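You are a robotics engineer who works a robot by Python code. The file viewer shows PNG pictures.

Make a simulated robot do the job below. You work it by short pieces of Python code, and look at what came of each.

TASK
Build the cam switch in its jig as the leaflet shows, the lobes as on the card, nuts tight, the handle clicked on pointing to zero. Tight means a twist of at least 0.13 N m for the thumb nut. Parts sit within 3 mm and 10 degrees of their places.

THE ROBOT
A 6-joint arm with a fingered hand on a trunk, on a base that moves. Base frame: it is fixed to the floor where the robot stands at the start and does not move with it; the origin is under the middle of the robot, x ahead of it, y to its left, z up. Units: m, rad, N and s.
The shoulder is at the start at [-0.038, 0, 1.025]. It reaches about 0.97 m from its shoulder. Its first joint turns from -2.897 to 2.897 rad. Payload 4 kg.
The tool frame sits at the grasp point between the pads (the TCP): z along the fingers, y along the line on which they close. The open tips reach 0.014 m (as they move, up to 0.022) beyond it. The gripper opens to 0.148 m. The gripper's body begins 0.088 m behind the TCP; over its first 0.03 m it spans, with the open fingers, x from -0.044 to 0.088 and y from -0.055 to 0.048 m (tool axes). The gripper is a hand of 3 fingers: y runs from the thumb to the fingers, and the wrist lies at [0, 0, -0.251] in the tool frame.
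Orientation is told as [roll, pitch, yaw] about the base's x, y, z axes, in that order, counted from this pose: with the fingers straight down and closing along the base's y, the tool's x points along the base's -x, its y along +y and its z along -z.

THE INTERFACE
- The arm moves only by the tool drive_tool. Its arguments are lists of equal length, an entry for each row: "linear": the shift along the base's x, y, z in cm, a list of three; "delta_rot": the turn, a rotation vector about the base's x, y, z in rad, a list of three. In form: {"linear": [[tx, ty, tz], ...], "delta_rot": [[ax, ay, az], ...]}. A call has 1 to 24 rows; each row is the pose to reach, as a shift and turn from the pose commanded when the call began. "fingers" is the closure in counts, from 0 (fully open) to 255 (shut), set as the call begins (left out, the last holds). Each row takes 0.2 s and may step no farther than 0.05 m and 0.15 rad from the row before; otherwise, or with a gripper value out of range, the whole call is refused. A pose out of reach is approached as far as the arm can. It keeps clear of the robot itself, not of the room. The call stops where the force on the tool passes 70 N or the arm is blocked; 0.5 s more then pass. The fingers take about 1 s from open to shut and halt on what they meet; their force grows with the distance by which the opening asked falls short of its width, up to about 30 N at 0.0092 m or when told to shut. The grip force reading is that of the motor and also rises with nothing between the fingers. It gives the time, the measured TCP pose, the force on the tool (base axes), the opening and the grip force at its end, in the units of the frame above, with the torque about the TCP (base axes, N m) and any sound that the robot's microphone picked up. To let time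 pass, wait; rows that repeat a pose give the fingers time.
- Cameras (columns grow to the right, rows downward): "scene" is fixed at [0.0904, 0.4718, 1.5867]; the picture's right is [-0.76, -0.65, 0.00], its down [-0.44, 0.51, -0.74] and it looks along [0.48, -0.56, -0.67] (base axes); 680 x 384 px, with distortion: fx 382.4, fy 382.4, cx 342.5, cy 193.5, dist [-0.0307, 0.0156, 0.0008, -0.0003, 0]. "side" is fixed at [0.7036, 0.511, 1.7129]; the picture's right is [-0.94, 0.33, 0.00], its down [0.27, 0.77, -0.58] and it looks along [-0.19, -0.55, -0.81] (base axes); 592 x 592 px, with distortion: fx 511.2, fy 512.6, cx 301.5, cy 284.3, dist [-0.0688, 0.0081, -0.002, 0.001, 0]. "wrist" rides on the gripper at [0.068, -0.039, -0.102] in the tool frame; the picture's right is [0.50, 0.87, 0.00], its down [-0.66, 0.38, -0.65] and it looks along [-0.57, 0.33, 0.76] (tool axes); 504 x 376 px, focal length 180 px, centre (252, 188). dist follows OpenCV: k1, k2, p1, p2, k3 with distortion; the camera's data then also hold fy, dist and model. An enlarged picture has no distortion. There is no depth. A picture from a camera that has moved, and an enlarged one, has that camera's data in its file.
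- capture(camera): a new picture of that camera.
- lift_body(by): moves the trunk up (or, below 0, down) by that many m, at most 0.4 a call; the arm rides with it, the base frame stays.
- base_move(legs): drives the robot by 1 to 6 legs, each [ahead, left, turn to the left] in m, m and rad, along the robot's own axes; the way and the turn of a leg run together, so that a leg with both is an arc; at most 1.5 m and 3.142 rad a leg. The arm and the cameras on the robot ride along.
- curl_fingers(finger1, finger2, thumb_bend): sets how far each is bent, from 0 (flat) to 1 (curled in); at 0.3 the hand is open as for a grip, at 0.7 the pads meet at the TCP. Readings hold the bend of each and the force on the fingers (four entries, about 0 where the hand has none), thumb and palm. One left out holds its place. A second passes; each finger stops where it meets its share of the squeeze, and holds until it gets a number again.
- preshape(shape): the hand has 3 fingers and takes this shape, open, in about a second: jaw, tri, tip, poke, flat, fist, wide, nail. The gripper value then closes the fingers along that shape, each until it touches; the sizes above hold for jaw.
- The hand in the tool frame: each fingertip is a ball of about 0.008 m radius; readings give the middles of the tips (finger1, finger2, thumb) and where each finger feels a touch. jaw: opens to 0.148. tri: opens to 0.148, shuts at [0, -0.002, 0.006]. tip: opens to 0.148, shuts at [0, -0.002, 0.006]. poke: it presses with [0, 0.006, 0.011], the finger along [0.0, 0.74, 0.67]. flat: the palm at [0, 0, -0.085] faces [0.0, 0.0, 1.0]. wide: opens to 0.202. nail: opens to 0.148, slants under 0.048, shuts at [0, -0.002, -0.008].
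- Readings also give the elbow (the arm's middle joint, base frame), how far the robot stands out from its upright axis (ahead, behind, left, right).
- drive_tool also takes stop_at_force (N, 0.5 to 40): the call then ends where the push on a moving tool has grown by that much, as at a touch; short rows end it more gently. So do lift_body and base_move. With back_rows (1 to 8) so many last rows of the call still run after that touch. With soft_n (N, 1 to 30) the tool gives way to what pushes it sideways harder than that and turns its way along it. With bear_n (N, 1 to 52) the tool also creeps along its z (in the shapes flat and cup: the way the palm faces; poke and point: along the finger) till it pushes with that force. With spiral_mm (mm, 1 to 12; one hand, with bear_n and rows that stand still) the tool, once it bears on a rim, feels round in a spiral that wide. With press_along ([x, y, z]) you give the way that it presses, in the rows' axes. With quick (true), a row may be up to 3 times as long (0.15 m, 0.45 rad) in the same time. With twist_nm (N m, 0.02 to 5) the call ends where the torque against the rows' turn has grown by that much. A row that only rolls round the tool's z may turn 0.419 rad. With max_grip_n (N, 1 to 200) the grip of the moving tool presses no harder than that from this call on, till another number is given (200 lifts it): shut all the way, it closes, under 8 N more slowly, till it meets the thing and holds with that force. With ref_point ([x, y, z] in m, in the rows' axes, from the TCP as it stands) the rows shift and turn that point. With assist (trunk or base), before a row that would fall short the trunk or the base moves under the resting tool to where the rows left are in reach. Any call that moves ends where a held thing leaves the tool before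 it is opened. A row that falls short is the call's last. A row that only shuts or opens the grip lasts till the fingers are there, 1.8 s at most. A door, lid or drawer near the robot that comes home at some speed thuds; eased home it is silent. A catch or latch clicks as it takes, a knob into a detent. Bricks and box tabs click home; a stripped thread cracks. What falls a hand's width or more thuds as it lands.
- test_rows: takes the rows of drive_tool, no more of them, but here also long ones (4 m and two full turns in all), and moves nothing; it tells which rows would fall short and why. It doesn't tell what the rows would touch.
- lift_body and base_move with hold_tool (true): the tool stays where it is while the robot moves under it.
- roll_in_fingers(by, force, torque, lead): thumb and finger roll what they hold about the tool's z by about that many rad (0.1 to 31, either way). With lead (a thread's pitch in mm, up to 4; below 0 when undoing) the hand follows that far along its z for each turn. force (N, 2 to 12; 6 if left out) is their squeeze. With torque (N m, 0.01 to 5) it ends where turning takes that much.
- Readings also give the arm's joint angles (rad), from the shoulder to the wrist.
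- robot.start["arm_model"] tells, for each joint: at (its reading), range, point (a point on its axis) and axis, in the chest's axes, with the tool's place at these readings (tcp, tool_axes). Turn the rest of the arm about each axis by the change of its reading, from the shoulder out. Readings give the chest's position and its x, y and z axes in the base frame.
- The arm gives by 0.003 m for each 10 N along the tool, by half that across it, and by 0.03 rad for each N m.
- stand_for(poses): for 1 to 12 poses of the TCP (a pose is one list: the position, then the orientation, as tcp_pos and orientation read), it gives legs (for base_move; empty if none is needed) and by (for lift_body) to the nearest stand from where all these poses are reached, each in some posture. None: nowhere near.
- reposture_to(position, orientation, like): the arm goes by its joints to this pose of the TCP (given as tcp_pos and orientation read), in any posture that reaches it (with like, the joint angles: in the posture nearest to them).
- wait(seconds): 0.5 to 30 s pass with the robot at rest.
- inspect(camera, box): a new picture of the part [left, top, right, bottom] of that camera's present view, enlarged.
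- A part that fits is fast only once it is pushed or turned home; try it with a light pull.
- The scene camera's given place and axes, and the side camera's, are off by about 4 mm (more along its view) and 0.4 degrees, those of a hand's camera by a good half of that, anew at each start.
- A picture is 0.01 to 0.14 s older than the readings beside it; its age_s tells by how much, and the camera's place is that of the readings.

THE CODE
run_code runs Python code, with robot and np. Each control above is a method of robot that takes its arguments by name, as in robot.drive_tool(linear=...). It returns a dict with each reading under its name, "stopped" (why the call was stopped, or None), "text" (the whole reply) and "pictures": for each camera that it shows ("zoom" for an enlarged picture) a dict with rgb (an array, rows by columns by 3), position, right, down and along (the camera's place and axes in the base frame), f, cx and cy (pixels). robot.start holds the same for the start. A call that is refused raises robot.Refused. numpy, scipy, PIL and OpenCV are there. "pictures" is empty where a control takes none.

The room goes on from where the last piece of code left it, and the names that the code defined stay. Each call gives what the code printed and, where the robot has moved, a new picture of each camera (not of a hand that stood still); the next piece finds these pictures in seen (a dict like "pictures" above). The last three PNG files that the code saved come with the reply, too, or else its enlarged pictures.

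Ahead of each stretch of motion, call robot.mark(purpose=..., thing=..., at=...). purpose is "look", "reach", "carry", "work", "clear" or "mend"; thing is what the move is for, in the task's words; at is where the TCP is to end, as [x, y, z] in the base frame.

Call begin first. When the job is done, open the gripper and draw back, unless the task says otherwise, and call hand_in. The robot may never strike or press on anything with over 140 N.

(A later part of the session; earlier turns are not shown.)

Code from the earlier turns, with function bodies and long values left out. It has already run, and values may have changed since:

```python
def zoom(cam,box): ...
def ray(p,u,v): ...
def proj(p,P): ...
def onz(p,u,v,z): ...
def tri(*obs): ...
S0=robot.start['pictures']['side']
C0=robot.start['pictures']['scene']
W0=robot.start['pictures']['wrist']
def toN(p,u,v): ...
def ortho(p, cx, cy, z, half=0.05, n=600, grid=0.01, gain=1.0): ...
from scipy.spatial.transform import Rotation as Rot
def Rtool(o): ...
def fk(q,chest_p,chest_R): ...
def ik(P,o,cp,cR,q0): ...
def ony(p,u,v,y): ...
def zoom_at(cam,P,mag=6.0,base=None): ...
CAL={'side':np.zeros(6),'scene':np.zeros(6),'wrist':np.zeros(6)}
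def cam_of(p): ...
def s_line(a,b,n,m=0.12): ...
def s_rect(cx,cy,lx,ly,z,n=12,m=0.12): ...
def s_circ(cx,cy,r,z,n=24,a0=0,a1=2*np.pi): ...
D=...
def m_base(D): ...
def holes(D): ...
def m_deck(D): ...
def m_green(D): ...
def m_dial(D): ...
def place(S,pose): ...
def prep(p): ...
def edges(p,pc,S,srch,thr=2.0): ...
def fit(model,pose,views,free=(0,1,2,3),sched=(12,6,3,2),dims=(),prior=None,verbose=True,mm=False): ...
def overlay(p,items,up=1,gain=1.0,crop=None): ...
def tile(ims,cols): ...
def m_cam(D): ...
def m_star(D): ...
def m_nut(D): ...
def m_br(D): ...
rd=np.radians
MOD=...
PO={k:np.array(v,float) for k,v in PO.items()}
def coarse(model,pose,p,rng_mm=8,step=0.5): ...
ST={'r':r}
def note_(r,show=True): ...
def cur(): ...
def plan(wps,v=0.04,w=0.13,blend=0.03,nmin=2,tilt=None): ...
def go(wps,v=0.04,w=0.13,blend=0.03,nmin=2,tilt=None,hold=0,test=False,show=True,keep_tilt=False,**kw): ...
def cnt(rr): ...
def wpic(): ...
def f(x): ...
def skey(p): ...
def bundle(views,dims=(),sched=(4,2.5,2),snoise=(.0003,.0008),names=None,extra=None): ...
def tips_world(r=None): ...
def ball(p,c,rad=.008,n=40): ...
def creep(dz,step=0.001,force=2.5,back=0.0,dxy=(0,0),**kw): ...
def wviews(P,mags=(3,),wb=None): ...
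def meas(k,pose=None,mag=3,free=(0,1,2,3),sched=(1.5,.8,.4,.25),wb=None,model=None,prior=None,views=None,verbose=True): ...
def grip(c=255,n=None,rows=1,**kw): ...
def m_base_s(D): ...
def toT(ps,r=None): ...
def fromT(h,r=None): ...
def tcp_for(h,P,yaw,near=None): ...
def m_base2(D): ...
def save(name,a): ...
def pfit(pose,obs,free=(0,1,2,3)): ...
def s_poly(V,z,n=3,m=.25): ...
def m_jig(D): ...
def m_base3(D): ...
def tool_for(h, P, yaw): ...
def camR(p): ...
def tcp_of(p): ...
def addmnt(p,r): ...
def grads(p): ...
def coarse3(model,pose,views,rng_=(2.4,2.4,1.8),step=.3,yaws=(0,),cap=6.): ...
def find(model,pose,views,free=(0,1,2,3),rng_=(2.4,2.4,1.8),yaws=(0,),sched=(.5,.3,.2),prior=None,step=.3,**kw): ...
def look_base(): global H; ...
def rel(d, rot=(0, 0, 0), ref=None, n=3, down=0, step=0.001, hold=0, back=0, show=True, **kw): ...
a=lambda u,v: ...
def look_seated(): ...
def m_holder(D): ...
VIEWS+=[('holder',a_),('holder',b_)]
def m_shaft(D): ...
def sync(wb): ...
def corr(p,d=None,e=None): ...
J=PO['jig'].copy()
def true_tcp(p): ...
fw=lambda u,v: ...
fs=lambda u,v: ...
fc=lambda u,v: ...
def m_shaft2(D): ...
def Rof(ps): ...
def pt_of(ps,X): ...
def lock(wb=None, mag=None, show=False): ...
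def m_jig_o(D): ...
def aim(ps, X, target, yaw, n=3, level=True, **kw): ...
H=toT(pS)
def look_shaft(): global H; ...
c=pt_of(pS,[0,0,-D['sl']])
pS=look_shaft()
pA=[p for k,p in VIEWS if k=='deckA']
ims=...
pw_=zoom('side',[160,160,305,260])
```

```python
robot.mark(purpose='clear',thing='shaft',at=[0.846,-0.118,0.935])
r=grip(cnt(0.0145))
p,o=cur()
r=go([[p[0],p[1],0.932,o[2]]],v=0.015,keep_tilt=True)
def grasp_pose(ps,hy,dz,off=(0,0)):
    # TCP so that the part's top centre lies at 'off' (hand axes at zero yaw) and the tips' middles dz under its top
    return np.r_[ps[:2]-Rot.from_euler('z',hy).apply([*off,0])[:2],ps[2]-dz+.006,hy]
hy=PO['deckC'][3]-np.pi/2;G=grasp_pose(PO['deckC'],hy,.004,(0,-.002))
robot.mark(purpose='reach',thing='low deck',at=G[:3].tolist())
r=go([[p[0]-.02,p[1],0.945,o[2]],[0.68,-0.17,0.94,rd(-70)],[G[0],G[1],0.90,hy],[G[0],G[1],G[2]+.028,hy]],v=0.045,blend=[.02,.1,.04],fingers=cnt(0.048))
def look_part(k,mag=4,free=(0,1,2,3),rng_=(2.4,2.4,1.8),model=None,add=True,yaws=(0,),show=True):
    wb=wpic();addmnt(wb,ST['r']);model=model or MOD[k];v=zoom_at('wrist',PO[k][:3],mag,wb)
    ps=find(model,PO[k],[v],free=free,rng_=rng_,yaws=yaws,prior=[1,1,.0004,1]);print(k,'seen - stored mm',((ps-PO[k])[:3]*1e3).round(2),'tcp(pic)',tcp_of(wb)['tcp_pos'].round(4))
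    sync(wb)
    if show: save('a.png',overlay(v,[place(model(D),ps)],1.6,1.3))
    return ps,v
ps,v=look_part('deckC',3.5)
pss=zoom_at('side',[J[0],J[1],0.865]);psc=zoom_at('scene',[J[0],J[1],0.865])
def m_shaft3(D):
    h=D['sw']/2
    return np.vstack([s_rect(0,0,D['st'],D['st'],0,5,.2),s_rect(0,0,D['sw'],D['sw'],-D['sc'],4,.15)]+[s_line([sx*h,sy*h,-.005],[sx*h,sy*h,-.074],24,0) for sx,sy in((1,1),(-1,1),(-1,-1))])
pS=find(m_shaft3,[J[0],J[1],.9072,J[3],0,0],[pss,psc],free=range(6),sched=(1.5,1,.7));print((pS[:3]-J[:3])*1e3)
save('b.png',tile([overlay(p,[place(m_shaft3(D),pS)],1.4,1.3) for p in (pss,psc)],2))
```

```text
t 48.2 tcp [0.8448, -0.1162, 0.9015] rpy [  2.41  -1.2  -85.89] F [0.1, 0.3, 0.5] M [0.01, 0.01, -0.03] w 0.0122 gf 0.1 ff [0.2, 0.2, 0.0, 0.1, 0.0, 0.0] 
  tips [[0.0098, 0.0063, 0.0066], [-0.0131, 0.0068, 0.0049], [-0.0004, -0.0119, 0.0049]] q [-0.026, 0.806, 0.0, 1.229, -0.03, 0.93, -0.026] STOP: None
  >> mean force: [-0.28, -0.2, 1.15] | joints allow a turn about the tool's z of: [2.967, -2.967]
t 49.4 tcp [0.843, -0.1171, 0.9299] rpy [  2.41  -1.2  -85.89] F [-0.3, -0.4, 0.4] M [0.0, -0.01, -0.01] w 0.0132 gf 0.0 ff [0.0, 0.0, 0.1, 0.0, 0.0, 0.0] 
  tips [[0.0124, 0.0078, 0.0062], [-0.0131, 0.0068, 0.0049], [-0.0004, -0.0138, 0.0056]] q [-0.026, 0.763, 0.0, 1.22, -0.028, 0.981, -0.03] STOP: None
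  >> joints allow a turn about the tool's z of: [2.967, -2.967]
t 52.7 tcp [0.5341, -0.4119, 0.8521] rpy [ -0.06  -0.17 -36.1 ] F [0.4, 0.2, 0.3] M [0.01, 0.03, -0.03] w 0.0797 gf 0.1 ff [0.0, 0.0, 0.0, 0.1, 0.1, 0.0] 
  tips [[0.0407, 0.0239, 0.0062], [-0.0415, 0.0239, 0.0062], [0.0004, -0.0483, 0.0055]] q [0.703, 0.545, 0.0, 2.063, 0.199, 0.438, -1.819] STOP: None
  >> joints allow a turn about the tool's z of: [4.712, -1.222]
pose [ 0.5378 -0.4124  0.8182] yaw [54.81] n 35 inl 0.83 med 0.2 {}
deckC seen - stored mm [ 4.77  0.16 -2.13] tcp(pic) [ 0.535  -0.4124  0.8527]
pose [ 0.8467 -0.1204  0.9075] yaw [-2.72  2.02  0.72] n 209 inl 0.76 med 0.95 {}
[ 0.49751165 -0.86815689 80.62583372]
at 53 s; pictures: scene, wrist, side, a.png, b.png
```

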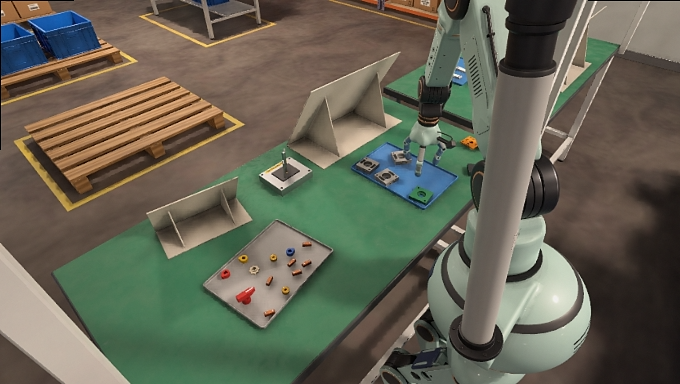

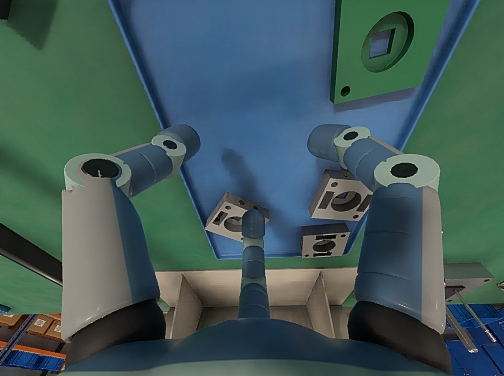

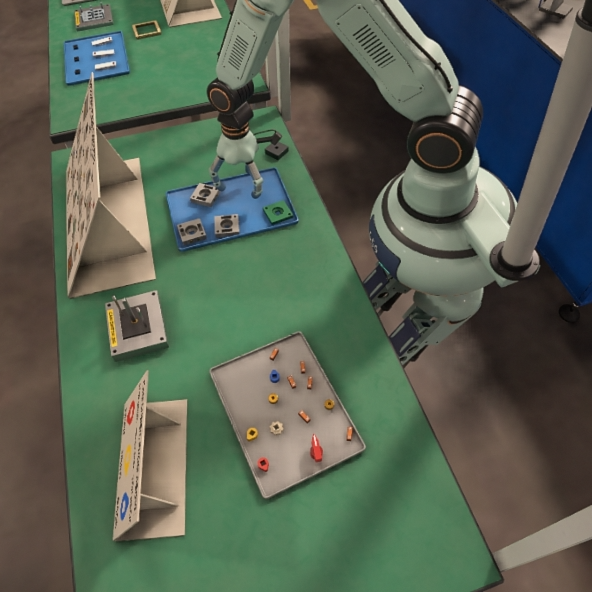

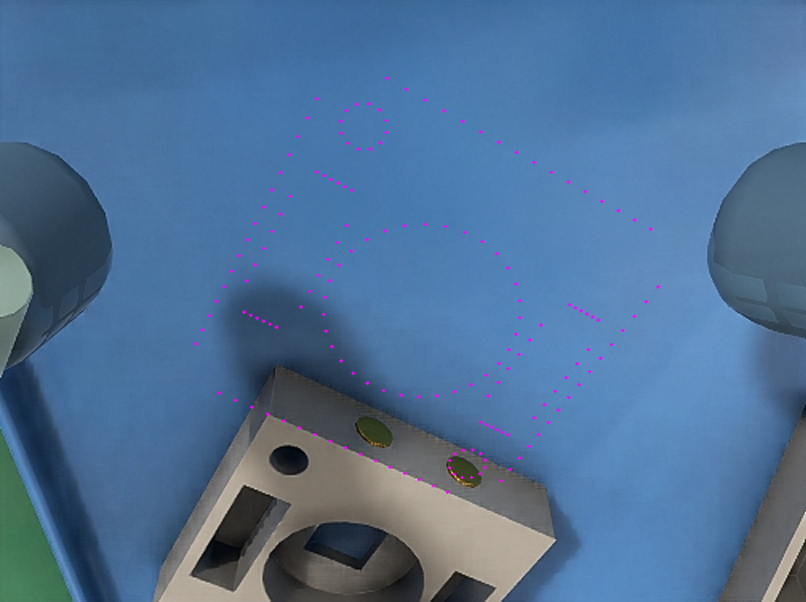

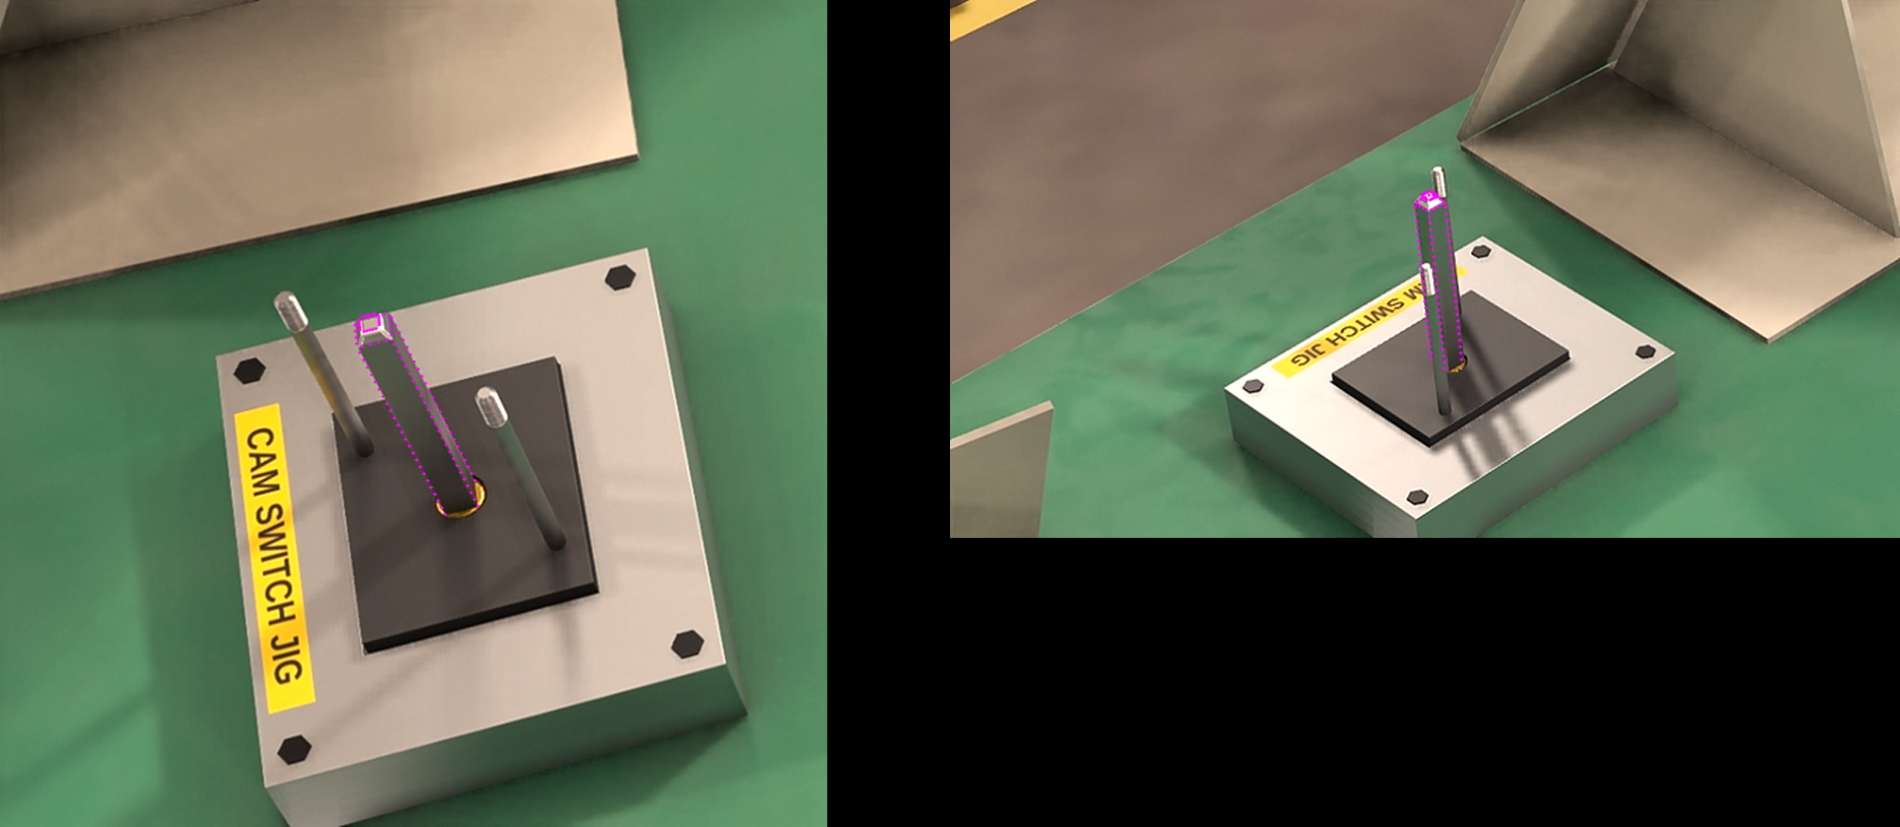

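```python
VIEWS=[(k,p) for k,p in VIEWS if k!='deckC']
g=np.r_[onz(corr(S0),205.5,193,0.8202),PO['deckC'][3]];print(g)
vs=[zoom_at('side',g[:3]),zoom_at('scene',g[:3]),zoom_at('wrist',g[:3],5)]
g=coarse3(m_deck,g,vs[:2],(5,5,0),.5,yaws=range(-30,31,2));g=fit(m_deck,g,vs[:2],free=(0,1,3),sched=(1.5,1,.7),mm=True)
PO['deckC']=g.copy()
def check_all(names):
    for k in names:
        v=zoom_at('side',PO[k][:3]);ps=fit(MOD[k],PO[k],[v],free=(0,1,3) if 'nut' not in k else (0,1),sched=(4,2),verbose=False)
        S=place(MOD[k](D),ps);e,n,ok=edges(v,corr(v),S,3);res=((proj(corr(v),S[:,:3])-e)*n).sum(1)
        print(k,((ps-PO[k])[:2]*1e3).round(1),np.degrees(ps[3]-PO[k][3]).round(1),'match %.2f'%((abs(res)<1)&ok).mean(),end=' | ')
    print()
check_all(['deckA','deckB','green','dial','red','yellow','blue','star','nut1','nut2']+['br%d'%i for i in range(1,7)])
save('a.png',tile([overlay(p,[place(m_deck(D),g)],1,1.3) for p in vs],3))
```

```text
[ 0.62474305 -0.4411468   0.8202      0.94632324]
pose [ 0.626  -0.442   0.8202] yaw [52.61] n 301 inl 0.94 med 0.61 {}
deckA [-0.   0.1] -0.1 match 1.00 | deckB [-0.1  0.1] -0.0 match 0.99 | green [-0.1  0.1] 0.0 match 1.00 | dial [-0.1  0.6] -2.1 match 0.12 | red [ 0.1 -0.1] -0.2 match 1.00 | yellow [ 0. -0.] 0.3 match 1.00 | blue [ 0.  -0.1] 0.3 match 1.00 | star [-0.   0.1] -0.2 match 1.00 | nut1 [-0.  0.] 0.0 match 0.75 | nut2 [ 0.  -0.1] 0.0 match 0.81 | br1 [-0.   0.1] -0.1 match 0.98 | br2 [-0. -0.] 0.2 match 0.96 | br3 [0.  0.1] -0.0 match 0.94 | br4 [ 0.  -0.1] -0.1 match 0.98 | br5 [ 0. -0.] -0.0 match 1.00 | br6 [-0.  0.] -0.1 match 0.96 |
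at 53 s; pictures: a.png
```

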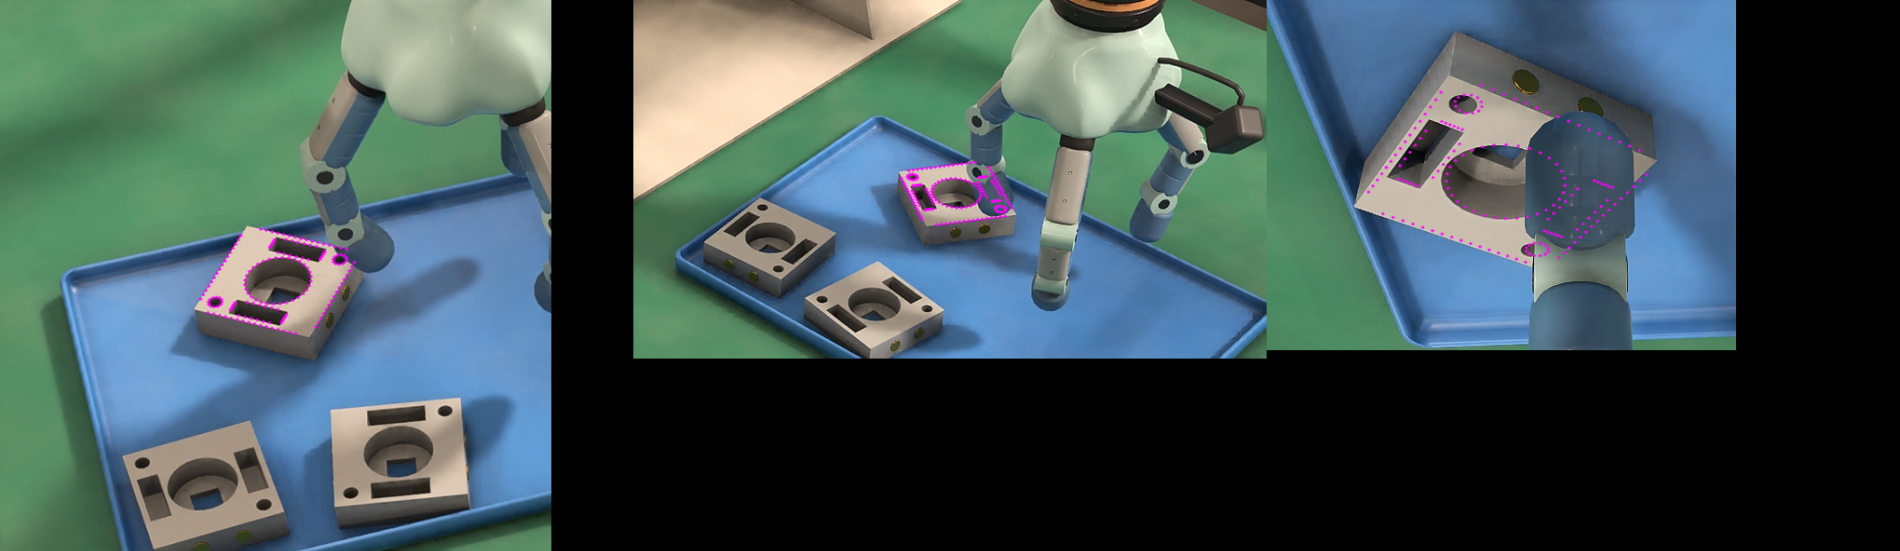

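```python
dz=-.00115
for c,p_ in (('side',S0),('scene',C0),('wrist',W0)): CAL[c][:3]+=camR(p_).T@np.array([0,0,dz])
for k in PO: PO[k][2]+=dz
J=PO['jig'].copy()
hy=PO['deckC'][3]-np.pi/2;G=grasp_pose(PO['deckC'],hy,.0018,(0,-.0035))
robot.mark(purpose='reach',thing='low deck, at its new place',at=G[:3].tolist())
r=go([[G[0],G[1],G[2]+.026,hy]],v=0.035,fingers=cnt(0.0452))
ps,v=look_part('deckC',3.2)
```

```text
t 54.5 tcp [0.6286, -0.4374, 0.8496] rpy [ -0.34   0.17 -36.96] F [0.0, 0.3, 0.1] M [0.02, -0.02, 0.02] w 0.074 gf 0.1 ff [0.0, 0.0, 0.1, 0.0, 0.0, 0.0] 
  tips [[0.0394, 0.0229, 0.0063], [-0.0387, 0.0231, 0.0055], [-0.0006, -0.0447, 0.0065]] q [0.625, 0.689, 0.0, 1.724, 0.126, 0.627, -1.648] STOP: None
  >> joints allow a turn about the tool's z of: [4.538, -1.222]
pose [ 0.6264 -0.4419  0.8194] yaw [52.55] n 172 inl 0.99 med 0.33 {}
deckC seen - stored mm [0.38 0.09 0.35] tcp(pic) [ 0.6295 -0.4371  0.85  ]
at 54 s; pictures: scene, wrist, side, a.png
```

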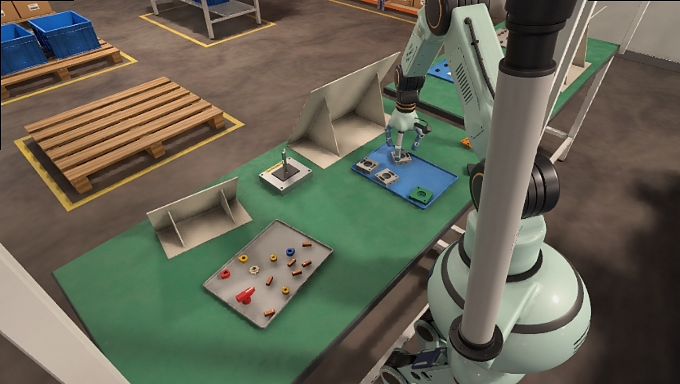

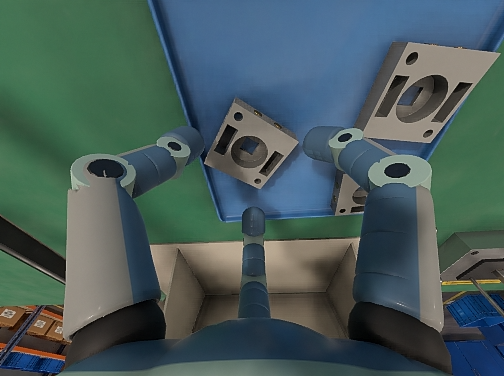

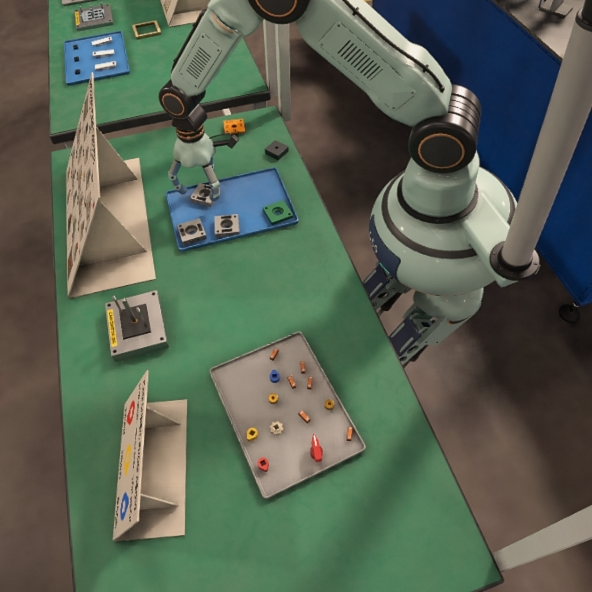

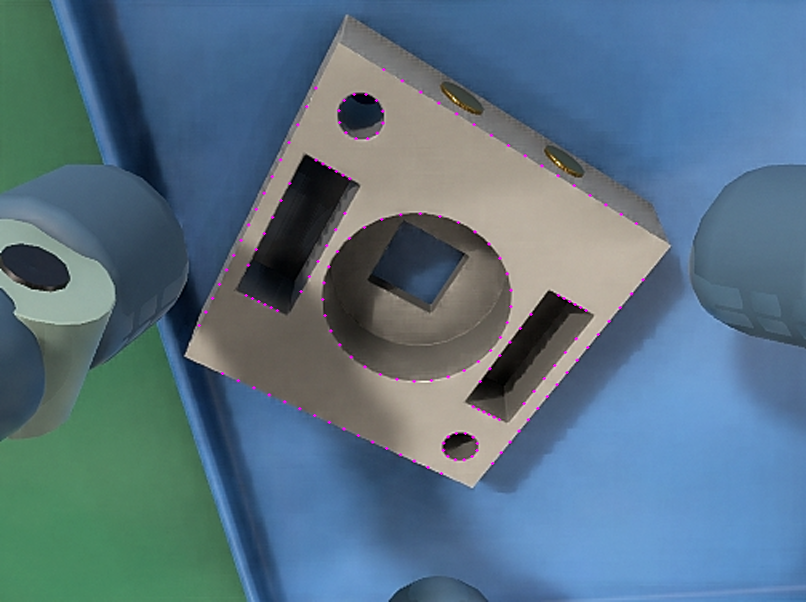

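```python
vdeck=(v,ps.copy())
hy=ps[3]-np.pi/2;G=grasp_pose(ps,hy,.002,(0,-.003))
r=go([[G[0],G[1],G[2]+.016,hy],G],v=0.01,blend=.004)
r=grip(255,12)
def inhand(model,guess,mag=3,fixed=False,wb=None,rng_=(3,3,1),yaws=(0,),step=.3,sched=(.6,.4,.25),tiltp=.03):
    global H
    wb=wb or wpic();g=np.array(guess,float);g=np.r_[g,0,0] if len(g)==4 else g
    vs=[zoom_at('wrist',g[:3],mag,wb)]
    if fixed: vs+=[zoom_at('side',g[:3]),zoom_at('scene',g[:3])]
    ps=find(model,g,vs,free=range(6),rng_=rng_,yaws=yaws,step=step,sched=sched,prior=[1,1,.003,1,tiltp,tiltp]);H=toT(ps,true_tcp(wb))
    print('in hand mm',(H[0]*1e3).round(2),np.degrees(H[1].as_euler('xyz')).round(2))
    return ps,vs
g=ps.copy();g[:2]+=Rot.from_euler('z',hy).apply([0,.003,0])[:2]
ps,vs=inhand(m_deck,g,rng_=(4.2,4.2,1),yaws=(-2,0,2));save('a.png',overlay(vs[0],[place(m_deck(D),ps)],1.6,1.3))
```

```text
t 55.8 tcp [0.6265, -0.4387, 0.8234] rpy [  0.23   0.06 -37.47] F [-0.3, 1.3, 1.0] M [-0.01, 0.04, -0.04] w 0.073 gf 0.1 ff [0.0, 0.1, 0.1, 0.1, 1.7, 0.1] 
  tips [[0.0394, 0.0229, 0.0063], [-0.0387, 0.0231, 0.0055], [-0.0005, -0.0438, 0.0063]] q [0.632, 0.742, 0.0, 1.719, 0.15, 0.579, -1.667] STOP: None
  >> touch: [-, -, [-0.005, -0.051, 0.0109]] | joints allow a turn about the tool's z of: [4.538, -1.222]
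t 57.2 tcp [0.6265, -0.4392, 0.8229] rpy [  0.34   0.   -37.47] F [-0.5, 0.1, 0.2] M [-0.02, -0.02, -0.02] w 0.058 gf 12.3 ff [10.0, 9.8, 0.0, 0.1, 9.1, 0.0] 
  tips [[0.033, 0.0182, 0.0058], [-0.0333, 0.0178, 0.0056], [-0.0001, -0.0346, 0.0043]] q [0.632, 0.744, 0.0, 1.719, 0.152, 0.578, -1.67] STOP: None
  >> mean force: [-0.23, 0.06, 0.26] | touch: [[0.0283, 0.0178, 0.0059], [-0.0276, 0.0179, 0.0056], [-0.001, -0.0301, 0.0055]] | joints allow a turn about the tool's z of: [4.538, -1.222]
pose [ 0.6264 -0.4431  0.8195] yaw [52.11  0.33 -0.18] n 170 inl 0.98 med 0.41 {}
in hand mm [ 1.22 -2.89 -2.88] [-4.000e-02 -8.000e-02  8.955e+01]
at 57 s; pictures: scene, wrist, side, a.png
```

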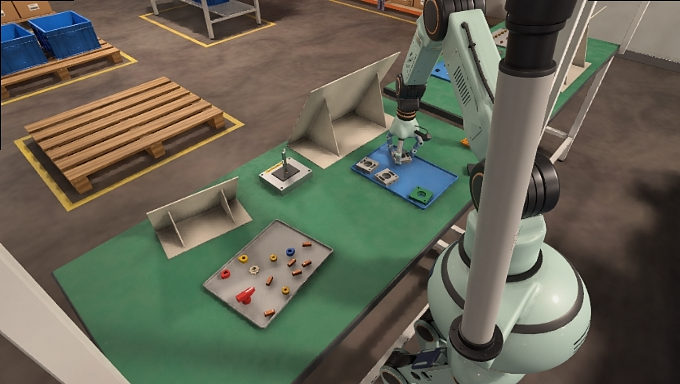

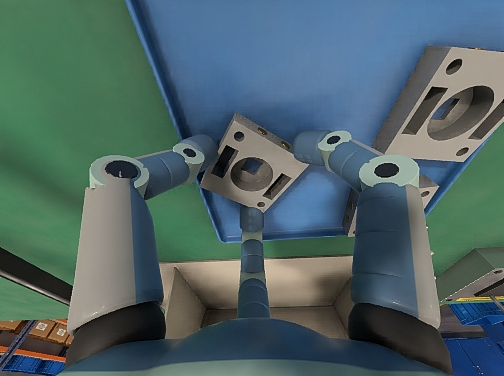

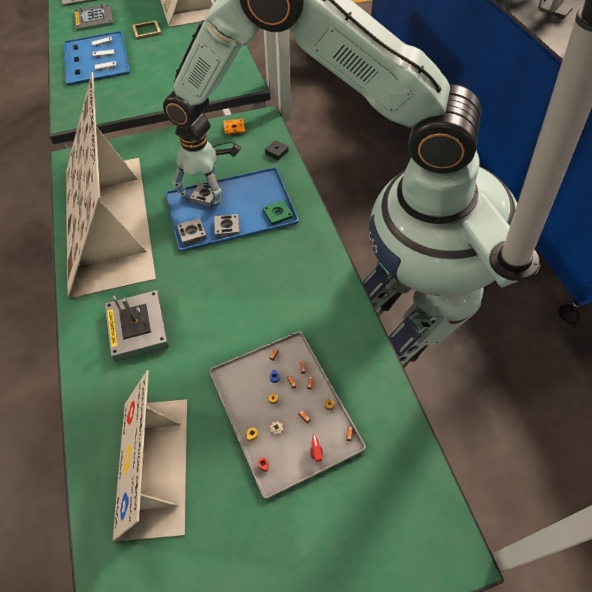

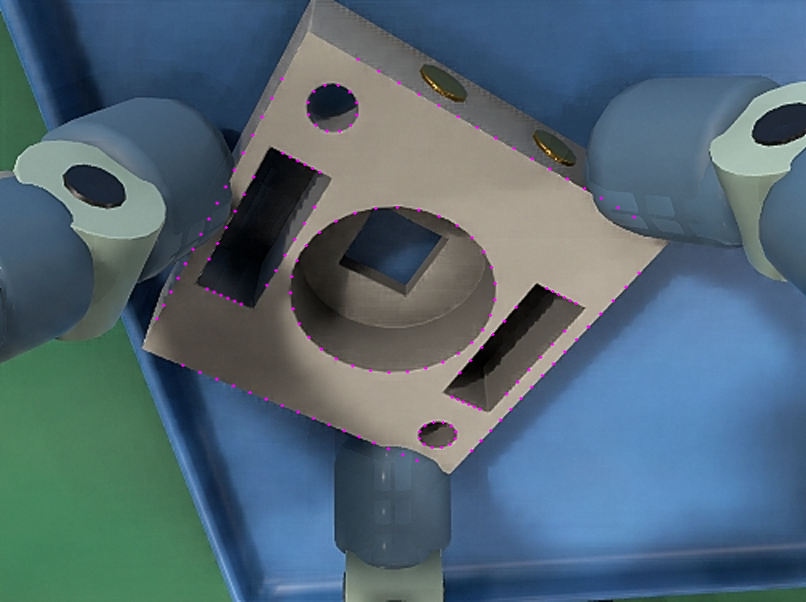

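```python
ZS=J[2]+.0806  # top of the shaft
ZST=J[2]+.004+.068  # tips of the studs
def carry_to_jig(H,ztop,yaw,zlift=None,via=(0.69,-0.15),xy=None,v=0.04,first=None):
    xy=J[:2] if xy is None else xy
    tg=tcp_for(H,[xy[0],xy[1],ztop],yaw);p,o=cur();zl=max(tg[2]+.012,0.9) if zlift is None else zlift
    w=[[p[0],p[1],p[2]+.05,o[2]]]
    if via is not None: w.append([via[0],via[1],zl,o[2]+(tg[3]-o[2])*.75])
    w+=[[tg[0],tg[1],zl,tg[3]],tg]
    return go(w,v=v,blend=[.03]+([.1] if via is not None else [])+[.008])
robot.mark(purpose='carry',thing='low deck onto the studs',at=[float(J[0]),float(J[1]),float(J[2]+.023)])
r=carry_to_jig(H,ZS+.015+.005,J[3])
def studs(wb,extra=()):
    # base plate pose from its stud tips and outline in this station
    g=np.r_[J[:2]+BO,J[2]+.004,J[3]];vs=[zoom_at('side',J[:3]+[0,0,.04]),zoom_at('scene',J[:3]+[0,0,.04])]+list(extra)
    return fit(m_base_s,g,vs,free=(0,1,3),sched=(.8,.6),mm=True)
BO=np.array([-.0003,-.0004])
wb,pj=lock()
ps,vs=inhand(m_deck,fromT(H),fixed=True,wb=wb,rng_=(2.4,2.4,1),yaws=(-1,0,1))
pB=studs(wb,[pj]);print('deck-jig',((ps[:3]-J[:3])*1e3).round(2),'base-jig',((pB[:3]-J[:3])*1e3).round(2))
save('a.png',tile([overlay(p,[place(m_deck(D),ps),place(m_base_s(D),pB)],1.4,1.3)[:700] for p in vs+[pj]],2))
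```

```text
t 60.8 tcp [0.8496, -0.1187, 0.9297] rpy [-6.000e-02 -1.100e-01 -9.099e+01] F [-0.2, 0.9, -0.8] M [-0.05, 0.02, 0.02] w 0.0574 gf 11.9 ff [11.9, 12.0, 0.2, 0.0, 8.1, 0.0] 
  tips [[0.0329, 0.0184, 0.0059], [-0.0331, 0.0187, 0.0061], [0.0008, -0.0336, 0.0051]] q [-0.016, 0.817, 0.0, 1.121, -0.005, 1.073, 0.042] STOP: None
  >> touch: [[0.0279, 0.0189, 0.0057], [-0.0276, 0.0189, 0.0064], [0.0006, -0.0285, 0.0045]] | joints allow a turn about the tool's z of: [2.967, -2.967]
lock [ 1.43  0.66 -1.04  0.06  0.02  0.9 ] n 93 / 144
pose [ 0.8502 -0.1202  0.9261] yaw [-1.39 -0.12  0.48] n 473 inl 0.95 med 0.46 {}
in hand mm [ 1.26 -1.83 -2.82] [3.000e-02 3.300e-01 8.975e+01]
pose [ 0.8459 -0.1199  0.8297] yaw [-1.48] n 258 inl 0.82 med 0.69 {}
deck-jig [  3.99  -0.64 100.44] base-jig [-0.26 -0.32  4.  ]
at 61 s; pictures: scene, wrist, side, a.png
```

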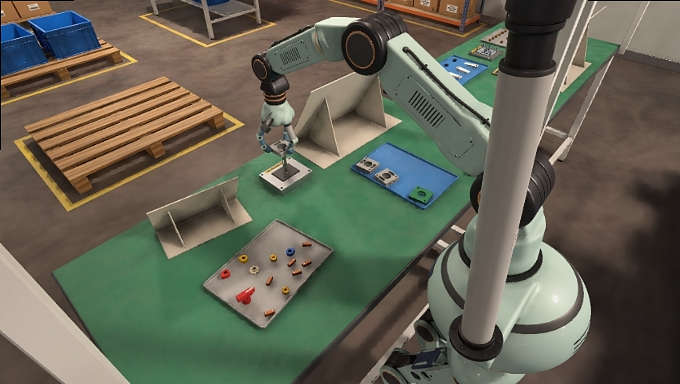

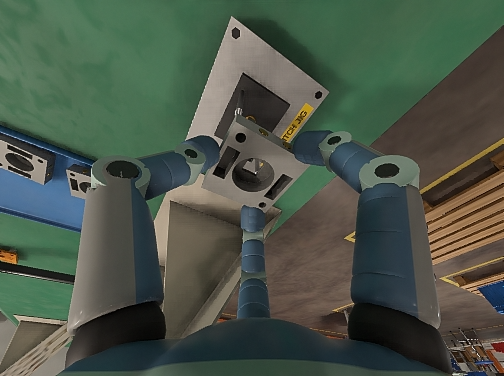

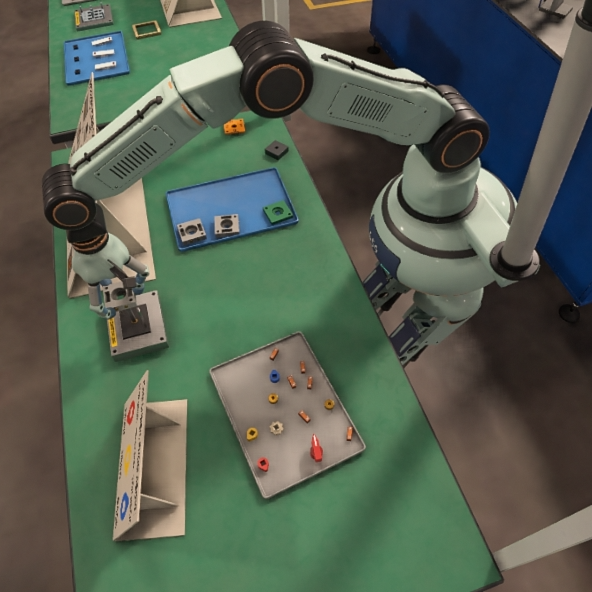

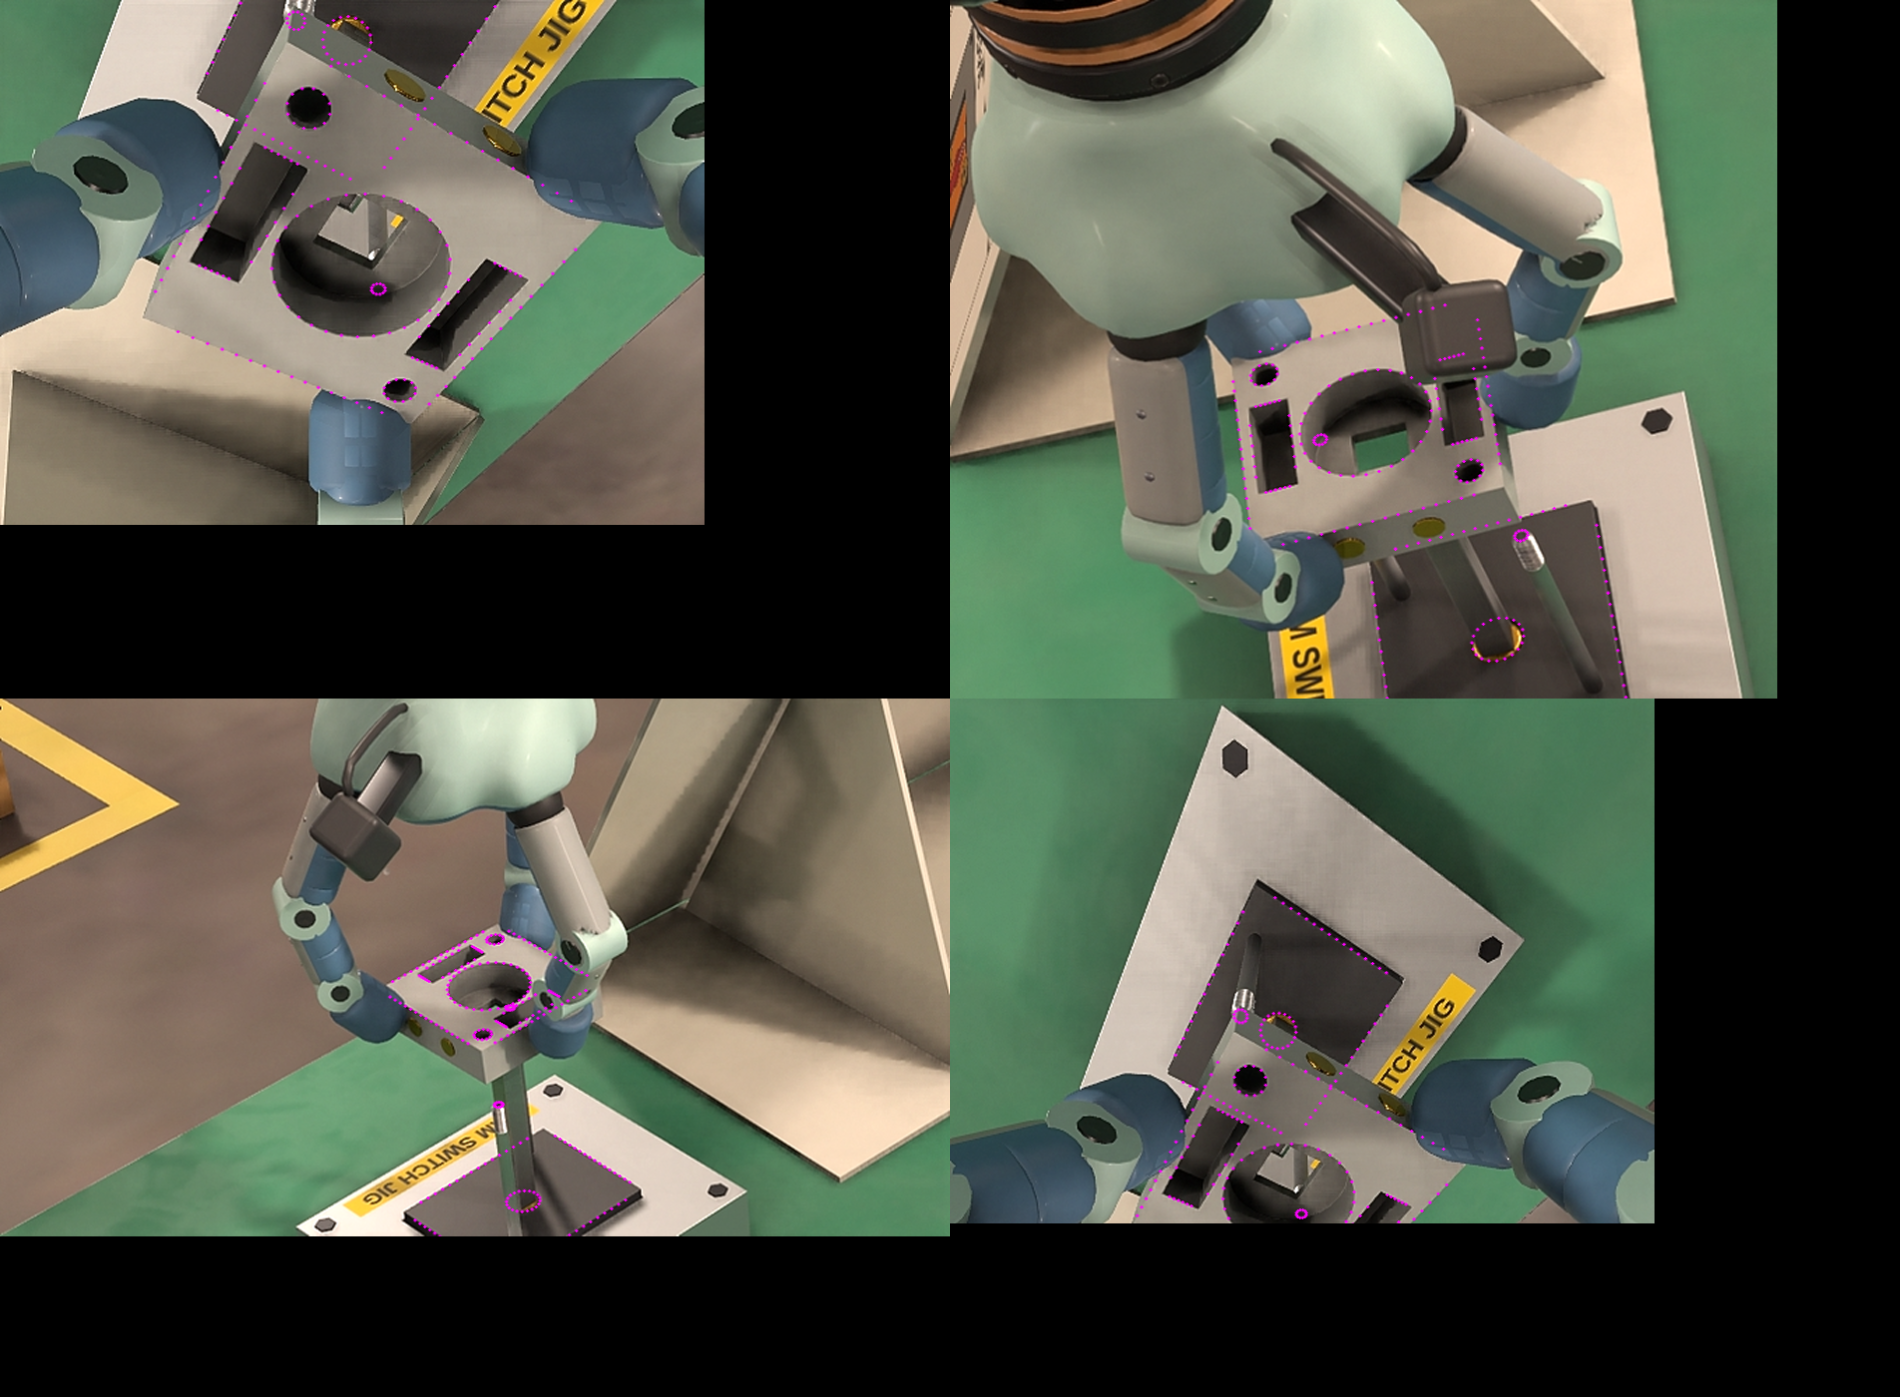

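```python
BO=pB[:2]-J[:2]
def lower_to(ps,X,xy,z,yaw,n=3,step=.004,**kw):
    c=pt_of(ps,X);return aim(ps,X,[xy[0],xy[1],c[2]-.0005],yaw,n=n,down=c[2]-.0005-z,step=step,**kw)
r=lower_to(ps,[0,0,-.015],pB[:2],ZST+.0018,pB[3],step=.003,stop_at_force=3)
def check_plate(model,th,mag=3,show=True):
    wb,pj=lock();ps,vs=inhand(model,fromT(H),mag,fixed=True,wb=wb,rng_=(1.5,1.5,1))
    c=pt_of(ps,[0,0,-th]);print('bottom-studs mm',((c-np.r_[pB[:2],ZST])*1e3).round(2),'yaw',np.degrees((ps[3]-pB[3]+np.pi/2)%np.pi-np.pi/2).round(2),'top-jig',((ps[2]-J[2])*1e3).round(2))
    if show: save('a.png',tile([overlay(p,[place(model(D),ps)],1.2,1.3)[:600] for p in vs],3))
    return ps
ps=check_plate(m_deck,.015)
```

```text
shift mm [-4.13  0.36 -0.5 ] turn deg [ 0.12 -0.48 -0.09]
t 62.5 tcp [0.8455, -0.1176, 0.9167] rpy [  0.34   0.23 -91.1 ] F [0.0, 0.1, -0.8] M [-0.01, 0.0, -0.03] w 0.0574 gf 11.8 ff [11.6, 12.4, 0.0, 0.0, 7.7, 0.1] 
  tips [[0.0329, 0.0184, 0.0059], [-0.0331, 0.0187, 0.0061], [0.0005, -0.0326, 0.0057]] q [-0.014, 0.815, 0.0, 1.162, 0.002, 1.026, 0.037] STOP: None
  >> touch: [[0.0284, 0.0192, 0.0064], [-0.0282, 0.0186, 0.0067], [0.0003, -0.0281, 0.0054]] | joints allow a turn about the tool's z of: [2.967, -2.967]
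lock [ 0.42 -0.52  1.1   0.14 -0.06  0.21] n 87 / 144
pose [ 0.8467 -0.1199  0.9137] yaw [-1.21 -0.13  0.47] n 476 inl 0.96 med 0.47 {}
in hand mm [ 0.98 -1.07 -2.81] [-0.34  0.82 89.96]
bottom-studs mm [ 0.68 -0.06  0.99] yaw 0.27 top-jig 87.99
at 63 s; pictures: scene, wrist, side, a.png
```

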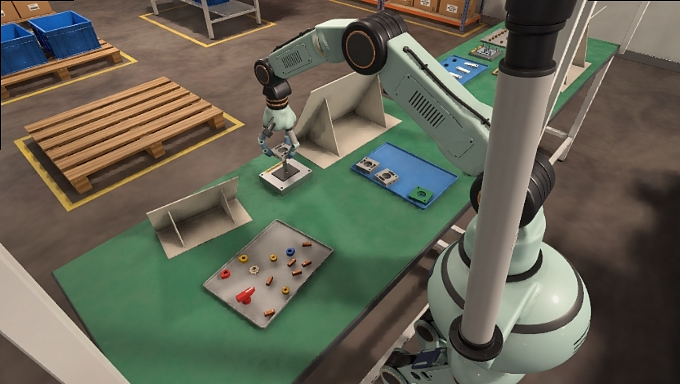

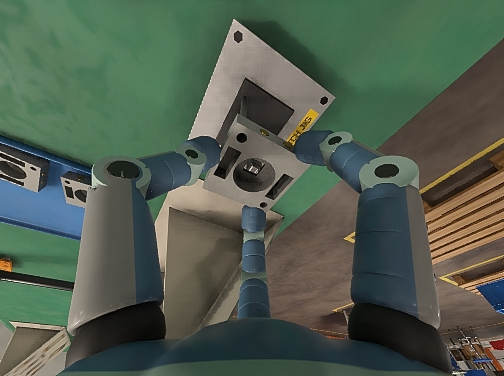

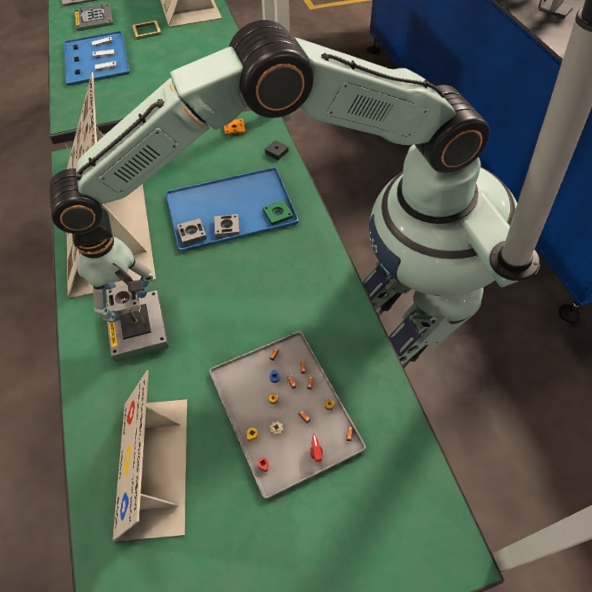

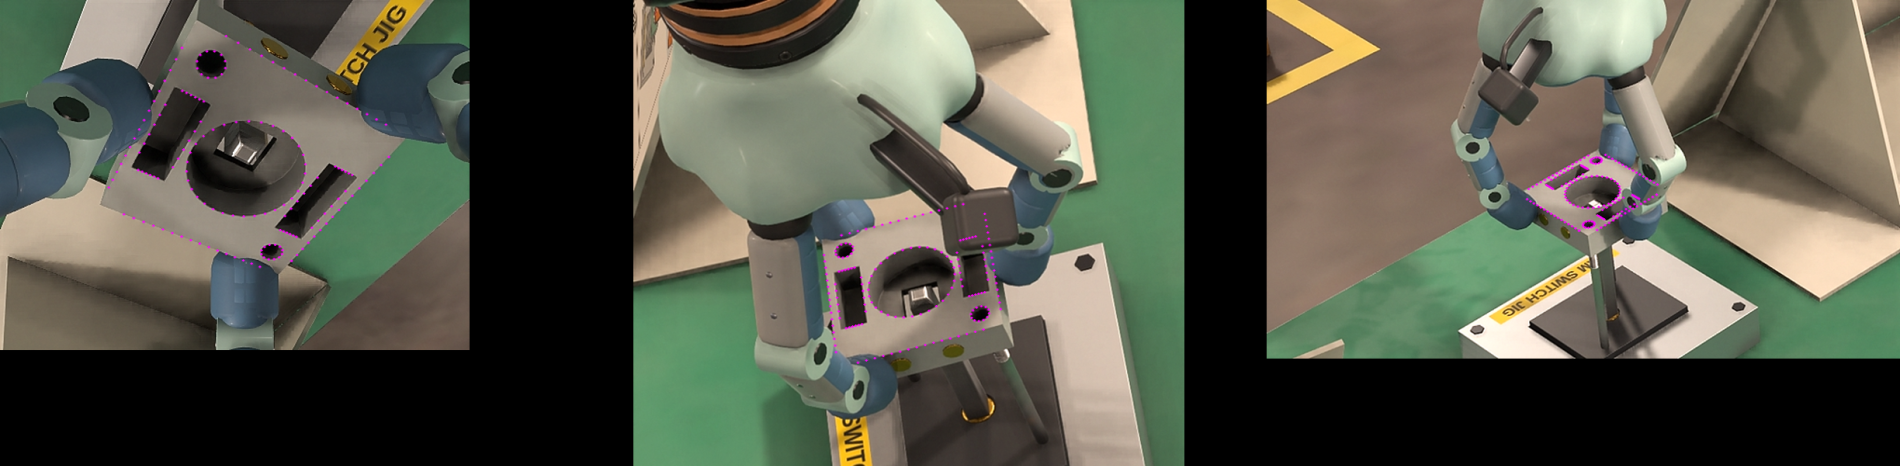

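```python
def slide(ps,X,xy,zend,yaw,slow0=.006,slow1=.004,over=.002,force=4,level=True,sym=2*np.pi,n=2,fast=.005,s0=.002,s1=.001,**kw):
    c=pt_of(ps,X);dy=(yaw-ps[3]+sym/2)%sym-sym/2
    rot=(Rot.from_euler('z',ps[3]+dy)*Rof(ps).inv()).as_rotvec() if level else np.array([0,0,dy]);d=np.r_[np.array(xy)-c[:2],0.]
    print('shift mm',(d*1e3).round(2),'turn',np.degrees(rot).round(2),'down',round((c[2]-zend)*1e3,1))
    p,_=cur();a=p-c;L=[];Rr=[]
    for i in range(n):
        u=(i+1)/n;L.append(d*u+Rot.from_rotvec(rot*u).apply(a)-a);Rr.append(rot*u)
    T=c[2]-zend;zs=[];b=min(slow0,max(T-slow1,0))
    if b>0: m=int(np.ceil(b/s0));zs+=list(b*(np.arange(m)+1)/m)
    e=max(T-slow1,b)
    if e>b+1e-5: m=int(np.ceil((e-b)/fast));zs+=list(b+(e-b)*(np.arange(m)+1)/m)
    m=max(1,min(int(np.ceil((T+over-e)/s1)),24-n-len(zs)));zs+=list(e+(T+over-e)*(np.arange(m)+1)/m)
    L0=L[-1]
    for z in zs: L.append(L0-[0,0,z]);Rr.append(rot)
    ST['yaw']+=rot[2]
    return note_(robot.drive_tool(linear=(np.array(L)*100).tolist(),delta_rot=np.array(Rr).tolist(),stop_at_force=force,**kw))
r=slide(ps,[0,0,-.015],pB[:2]-[.0002,0],J[2]+.004,pB[3],sym=np.pi)
ps=check_plate(m_deck,.015)
```

```text
shift mm [-0.88  0.06  0.  ] turn [ 0.13 -0.47 -0.27] down 69.0
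t 67.5 tcp [0.844, -0.1181, 0.8475] rpy [  0.97   0.11 -91.56] F [0.3, 0.3, 3.2] M [-0.06, -0.03, 0.04] w 0.0578 gf 11.7 ff [13.1, 13.0, 0.0, 0.1, 6.2, 0.0] 
  tips [[0.0331, 0.0207, 0.0055], [-0.0335, 0.0206, 0.0061], [0.0005, -0.0326, 0.0057]] q [-0.016, 0.909, 0.0, 1.19, -0.002, 0.89, 0.047] STOP: None
  >> touch: [[0.0272, 0.0194, 0.0062], [-0.0275, 0.02, 0.0058], [0.0002, -0.0276, 0.0054]] | joints allow a turn about the tool's z of: [2.967, -2.967]
lock [ 0.95  0.58 -0.02 -0.09  0.15  0.19] n 108 / 144
pose [ 0.8461 -0.1201  0.845 ] yaw [-1.68 -0.04 -0.02] n 418 inl 0.91 med 0.44 {}
in hand mm [ 1.15 -0.65 -2.51] [-0.22  1.03 90.01]
bottom-studs mm [  0.19  -0.2  -67.72] yaw -0.2 top-jig 19.28
at 68 s; pictures: scene, wrist, side, a.png
```

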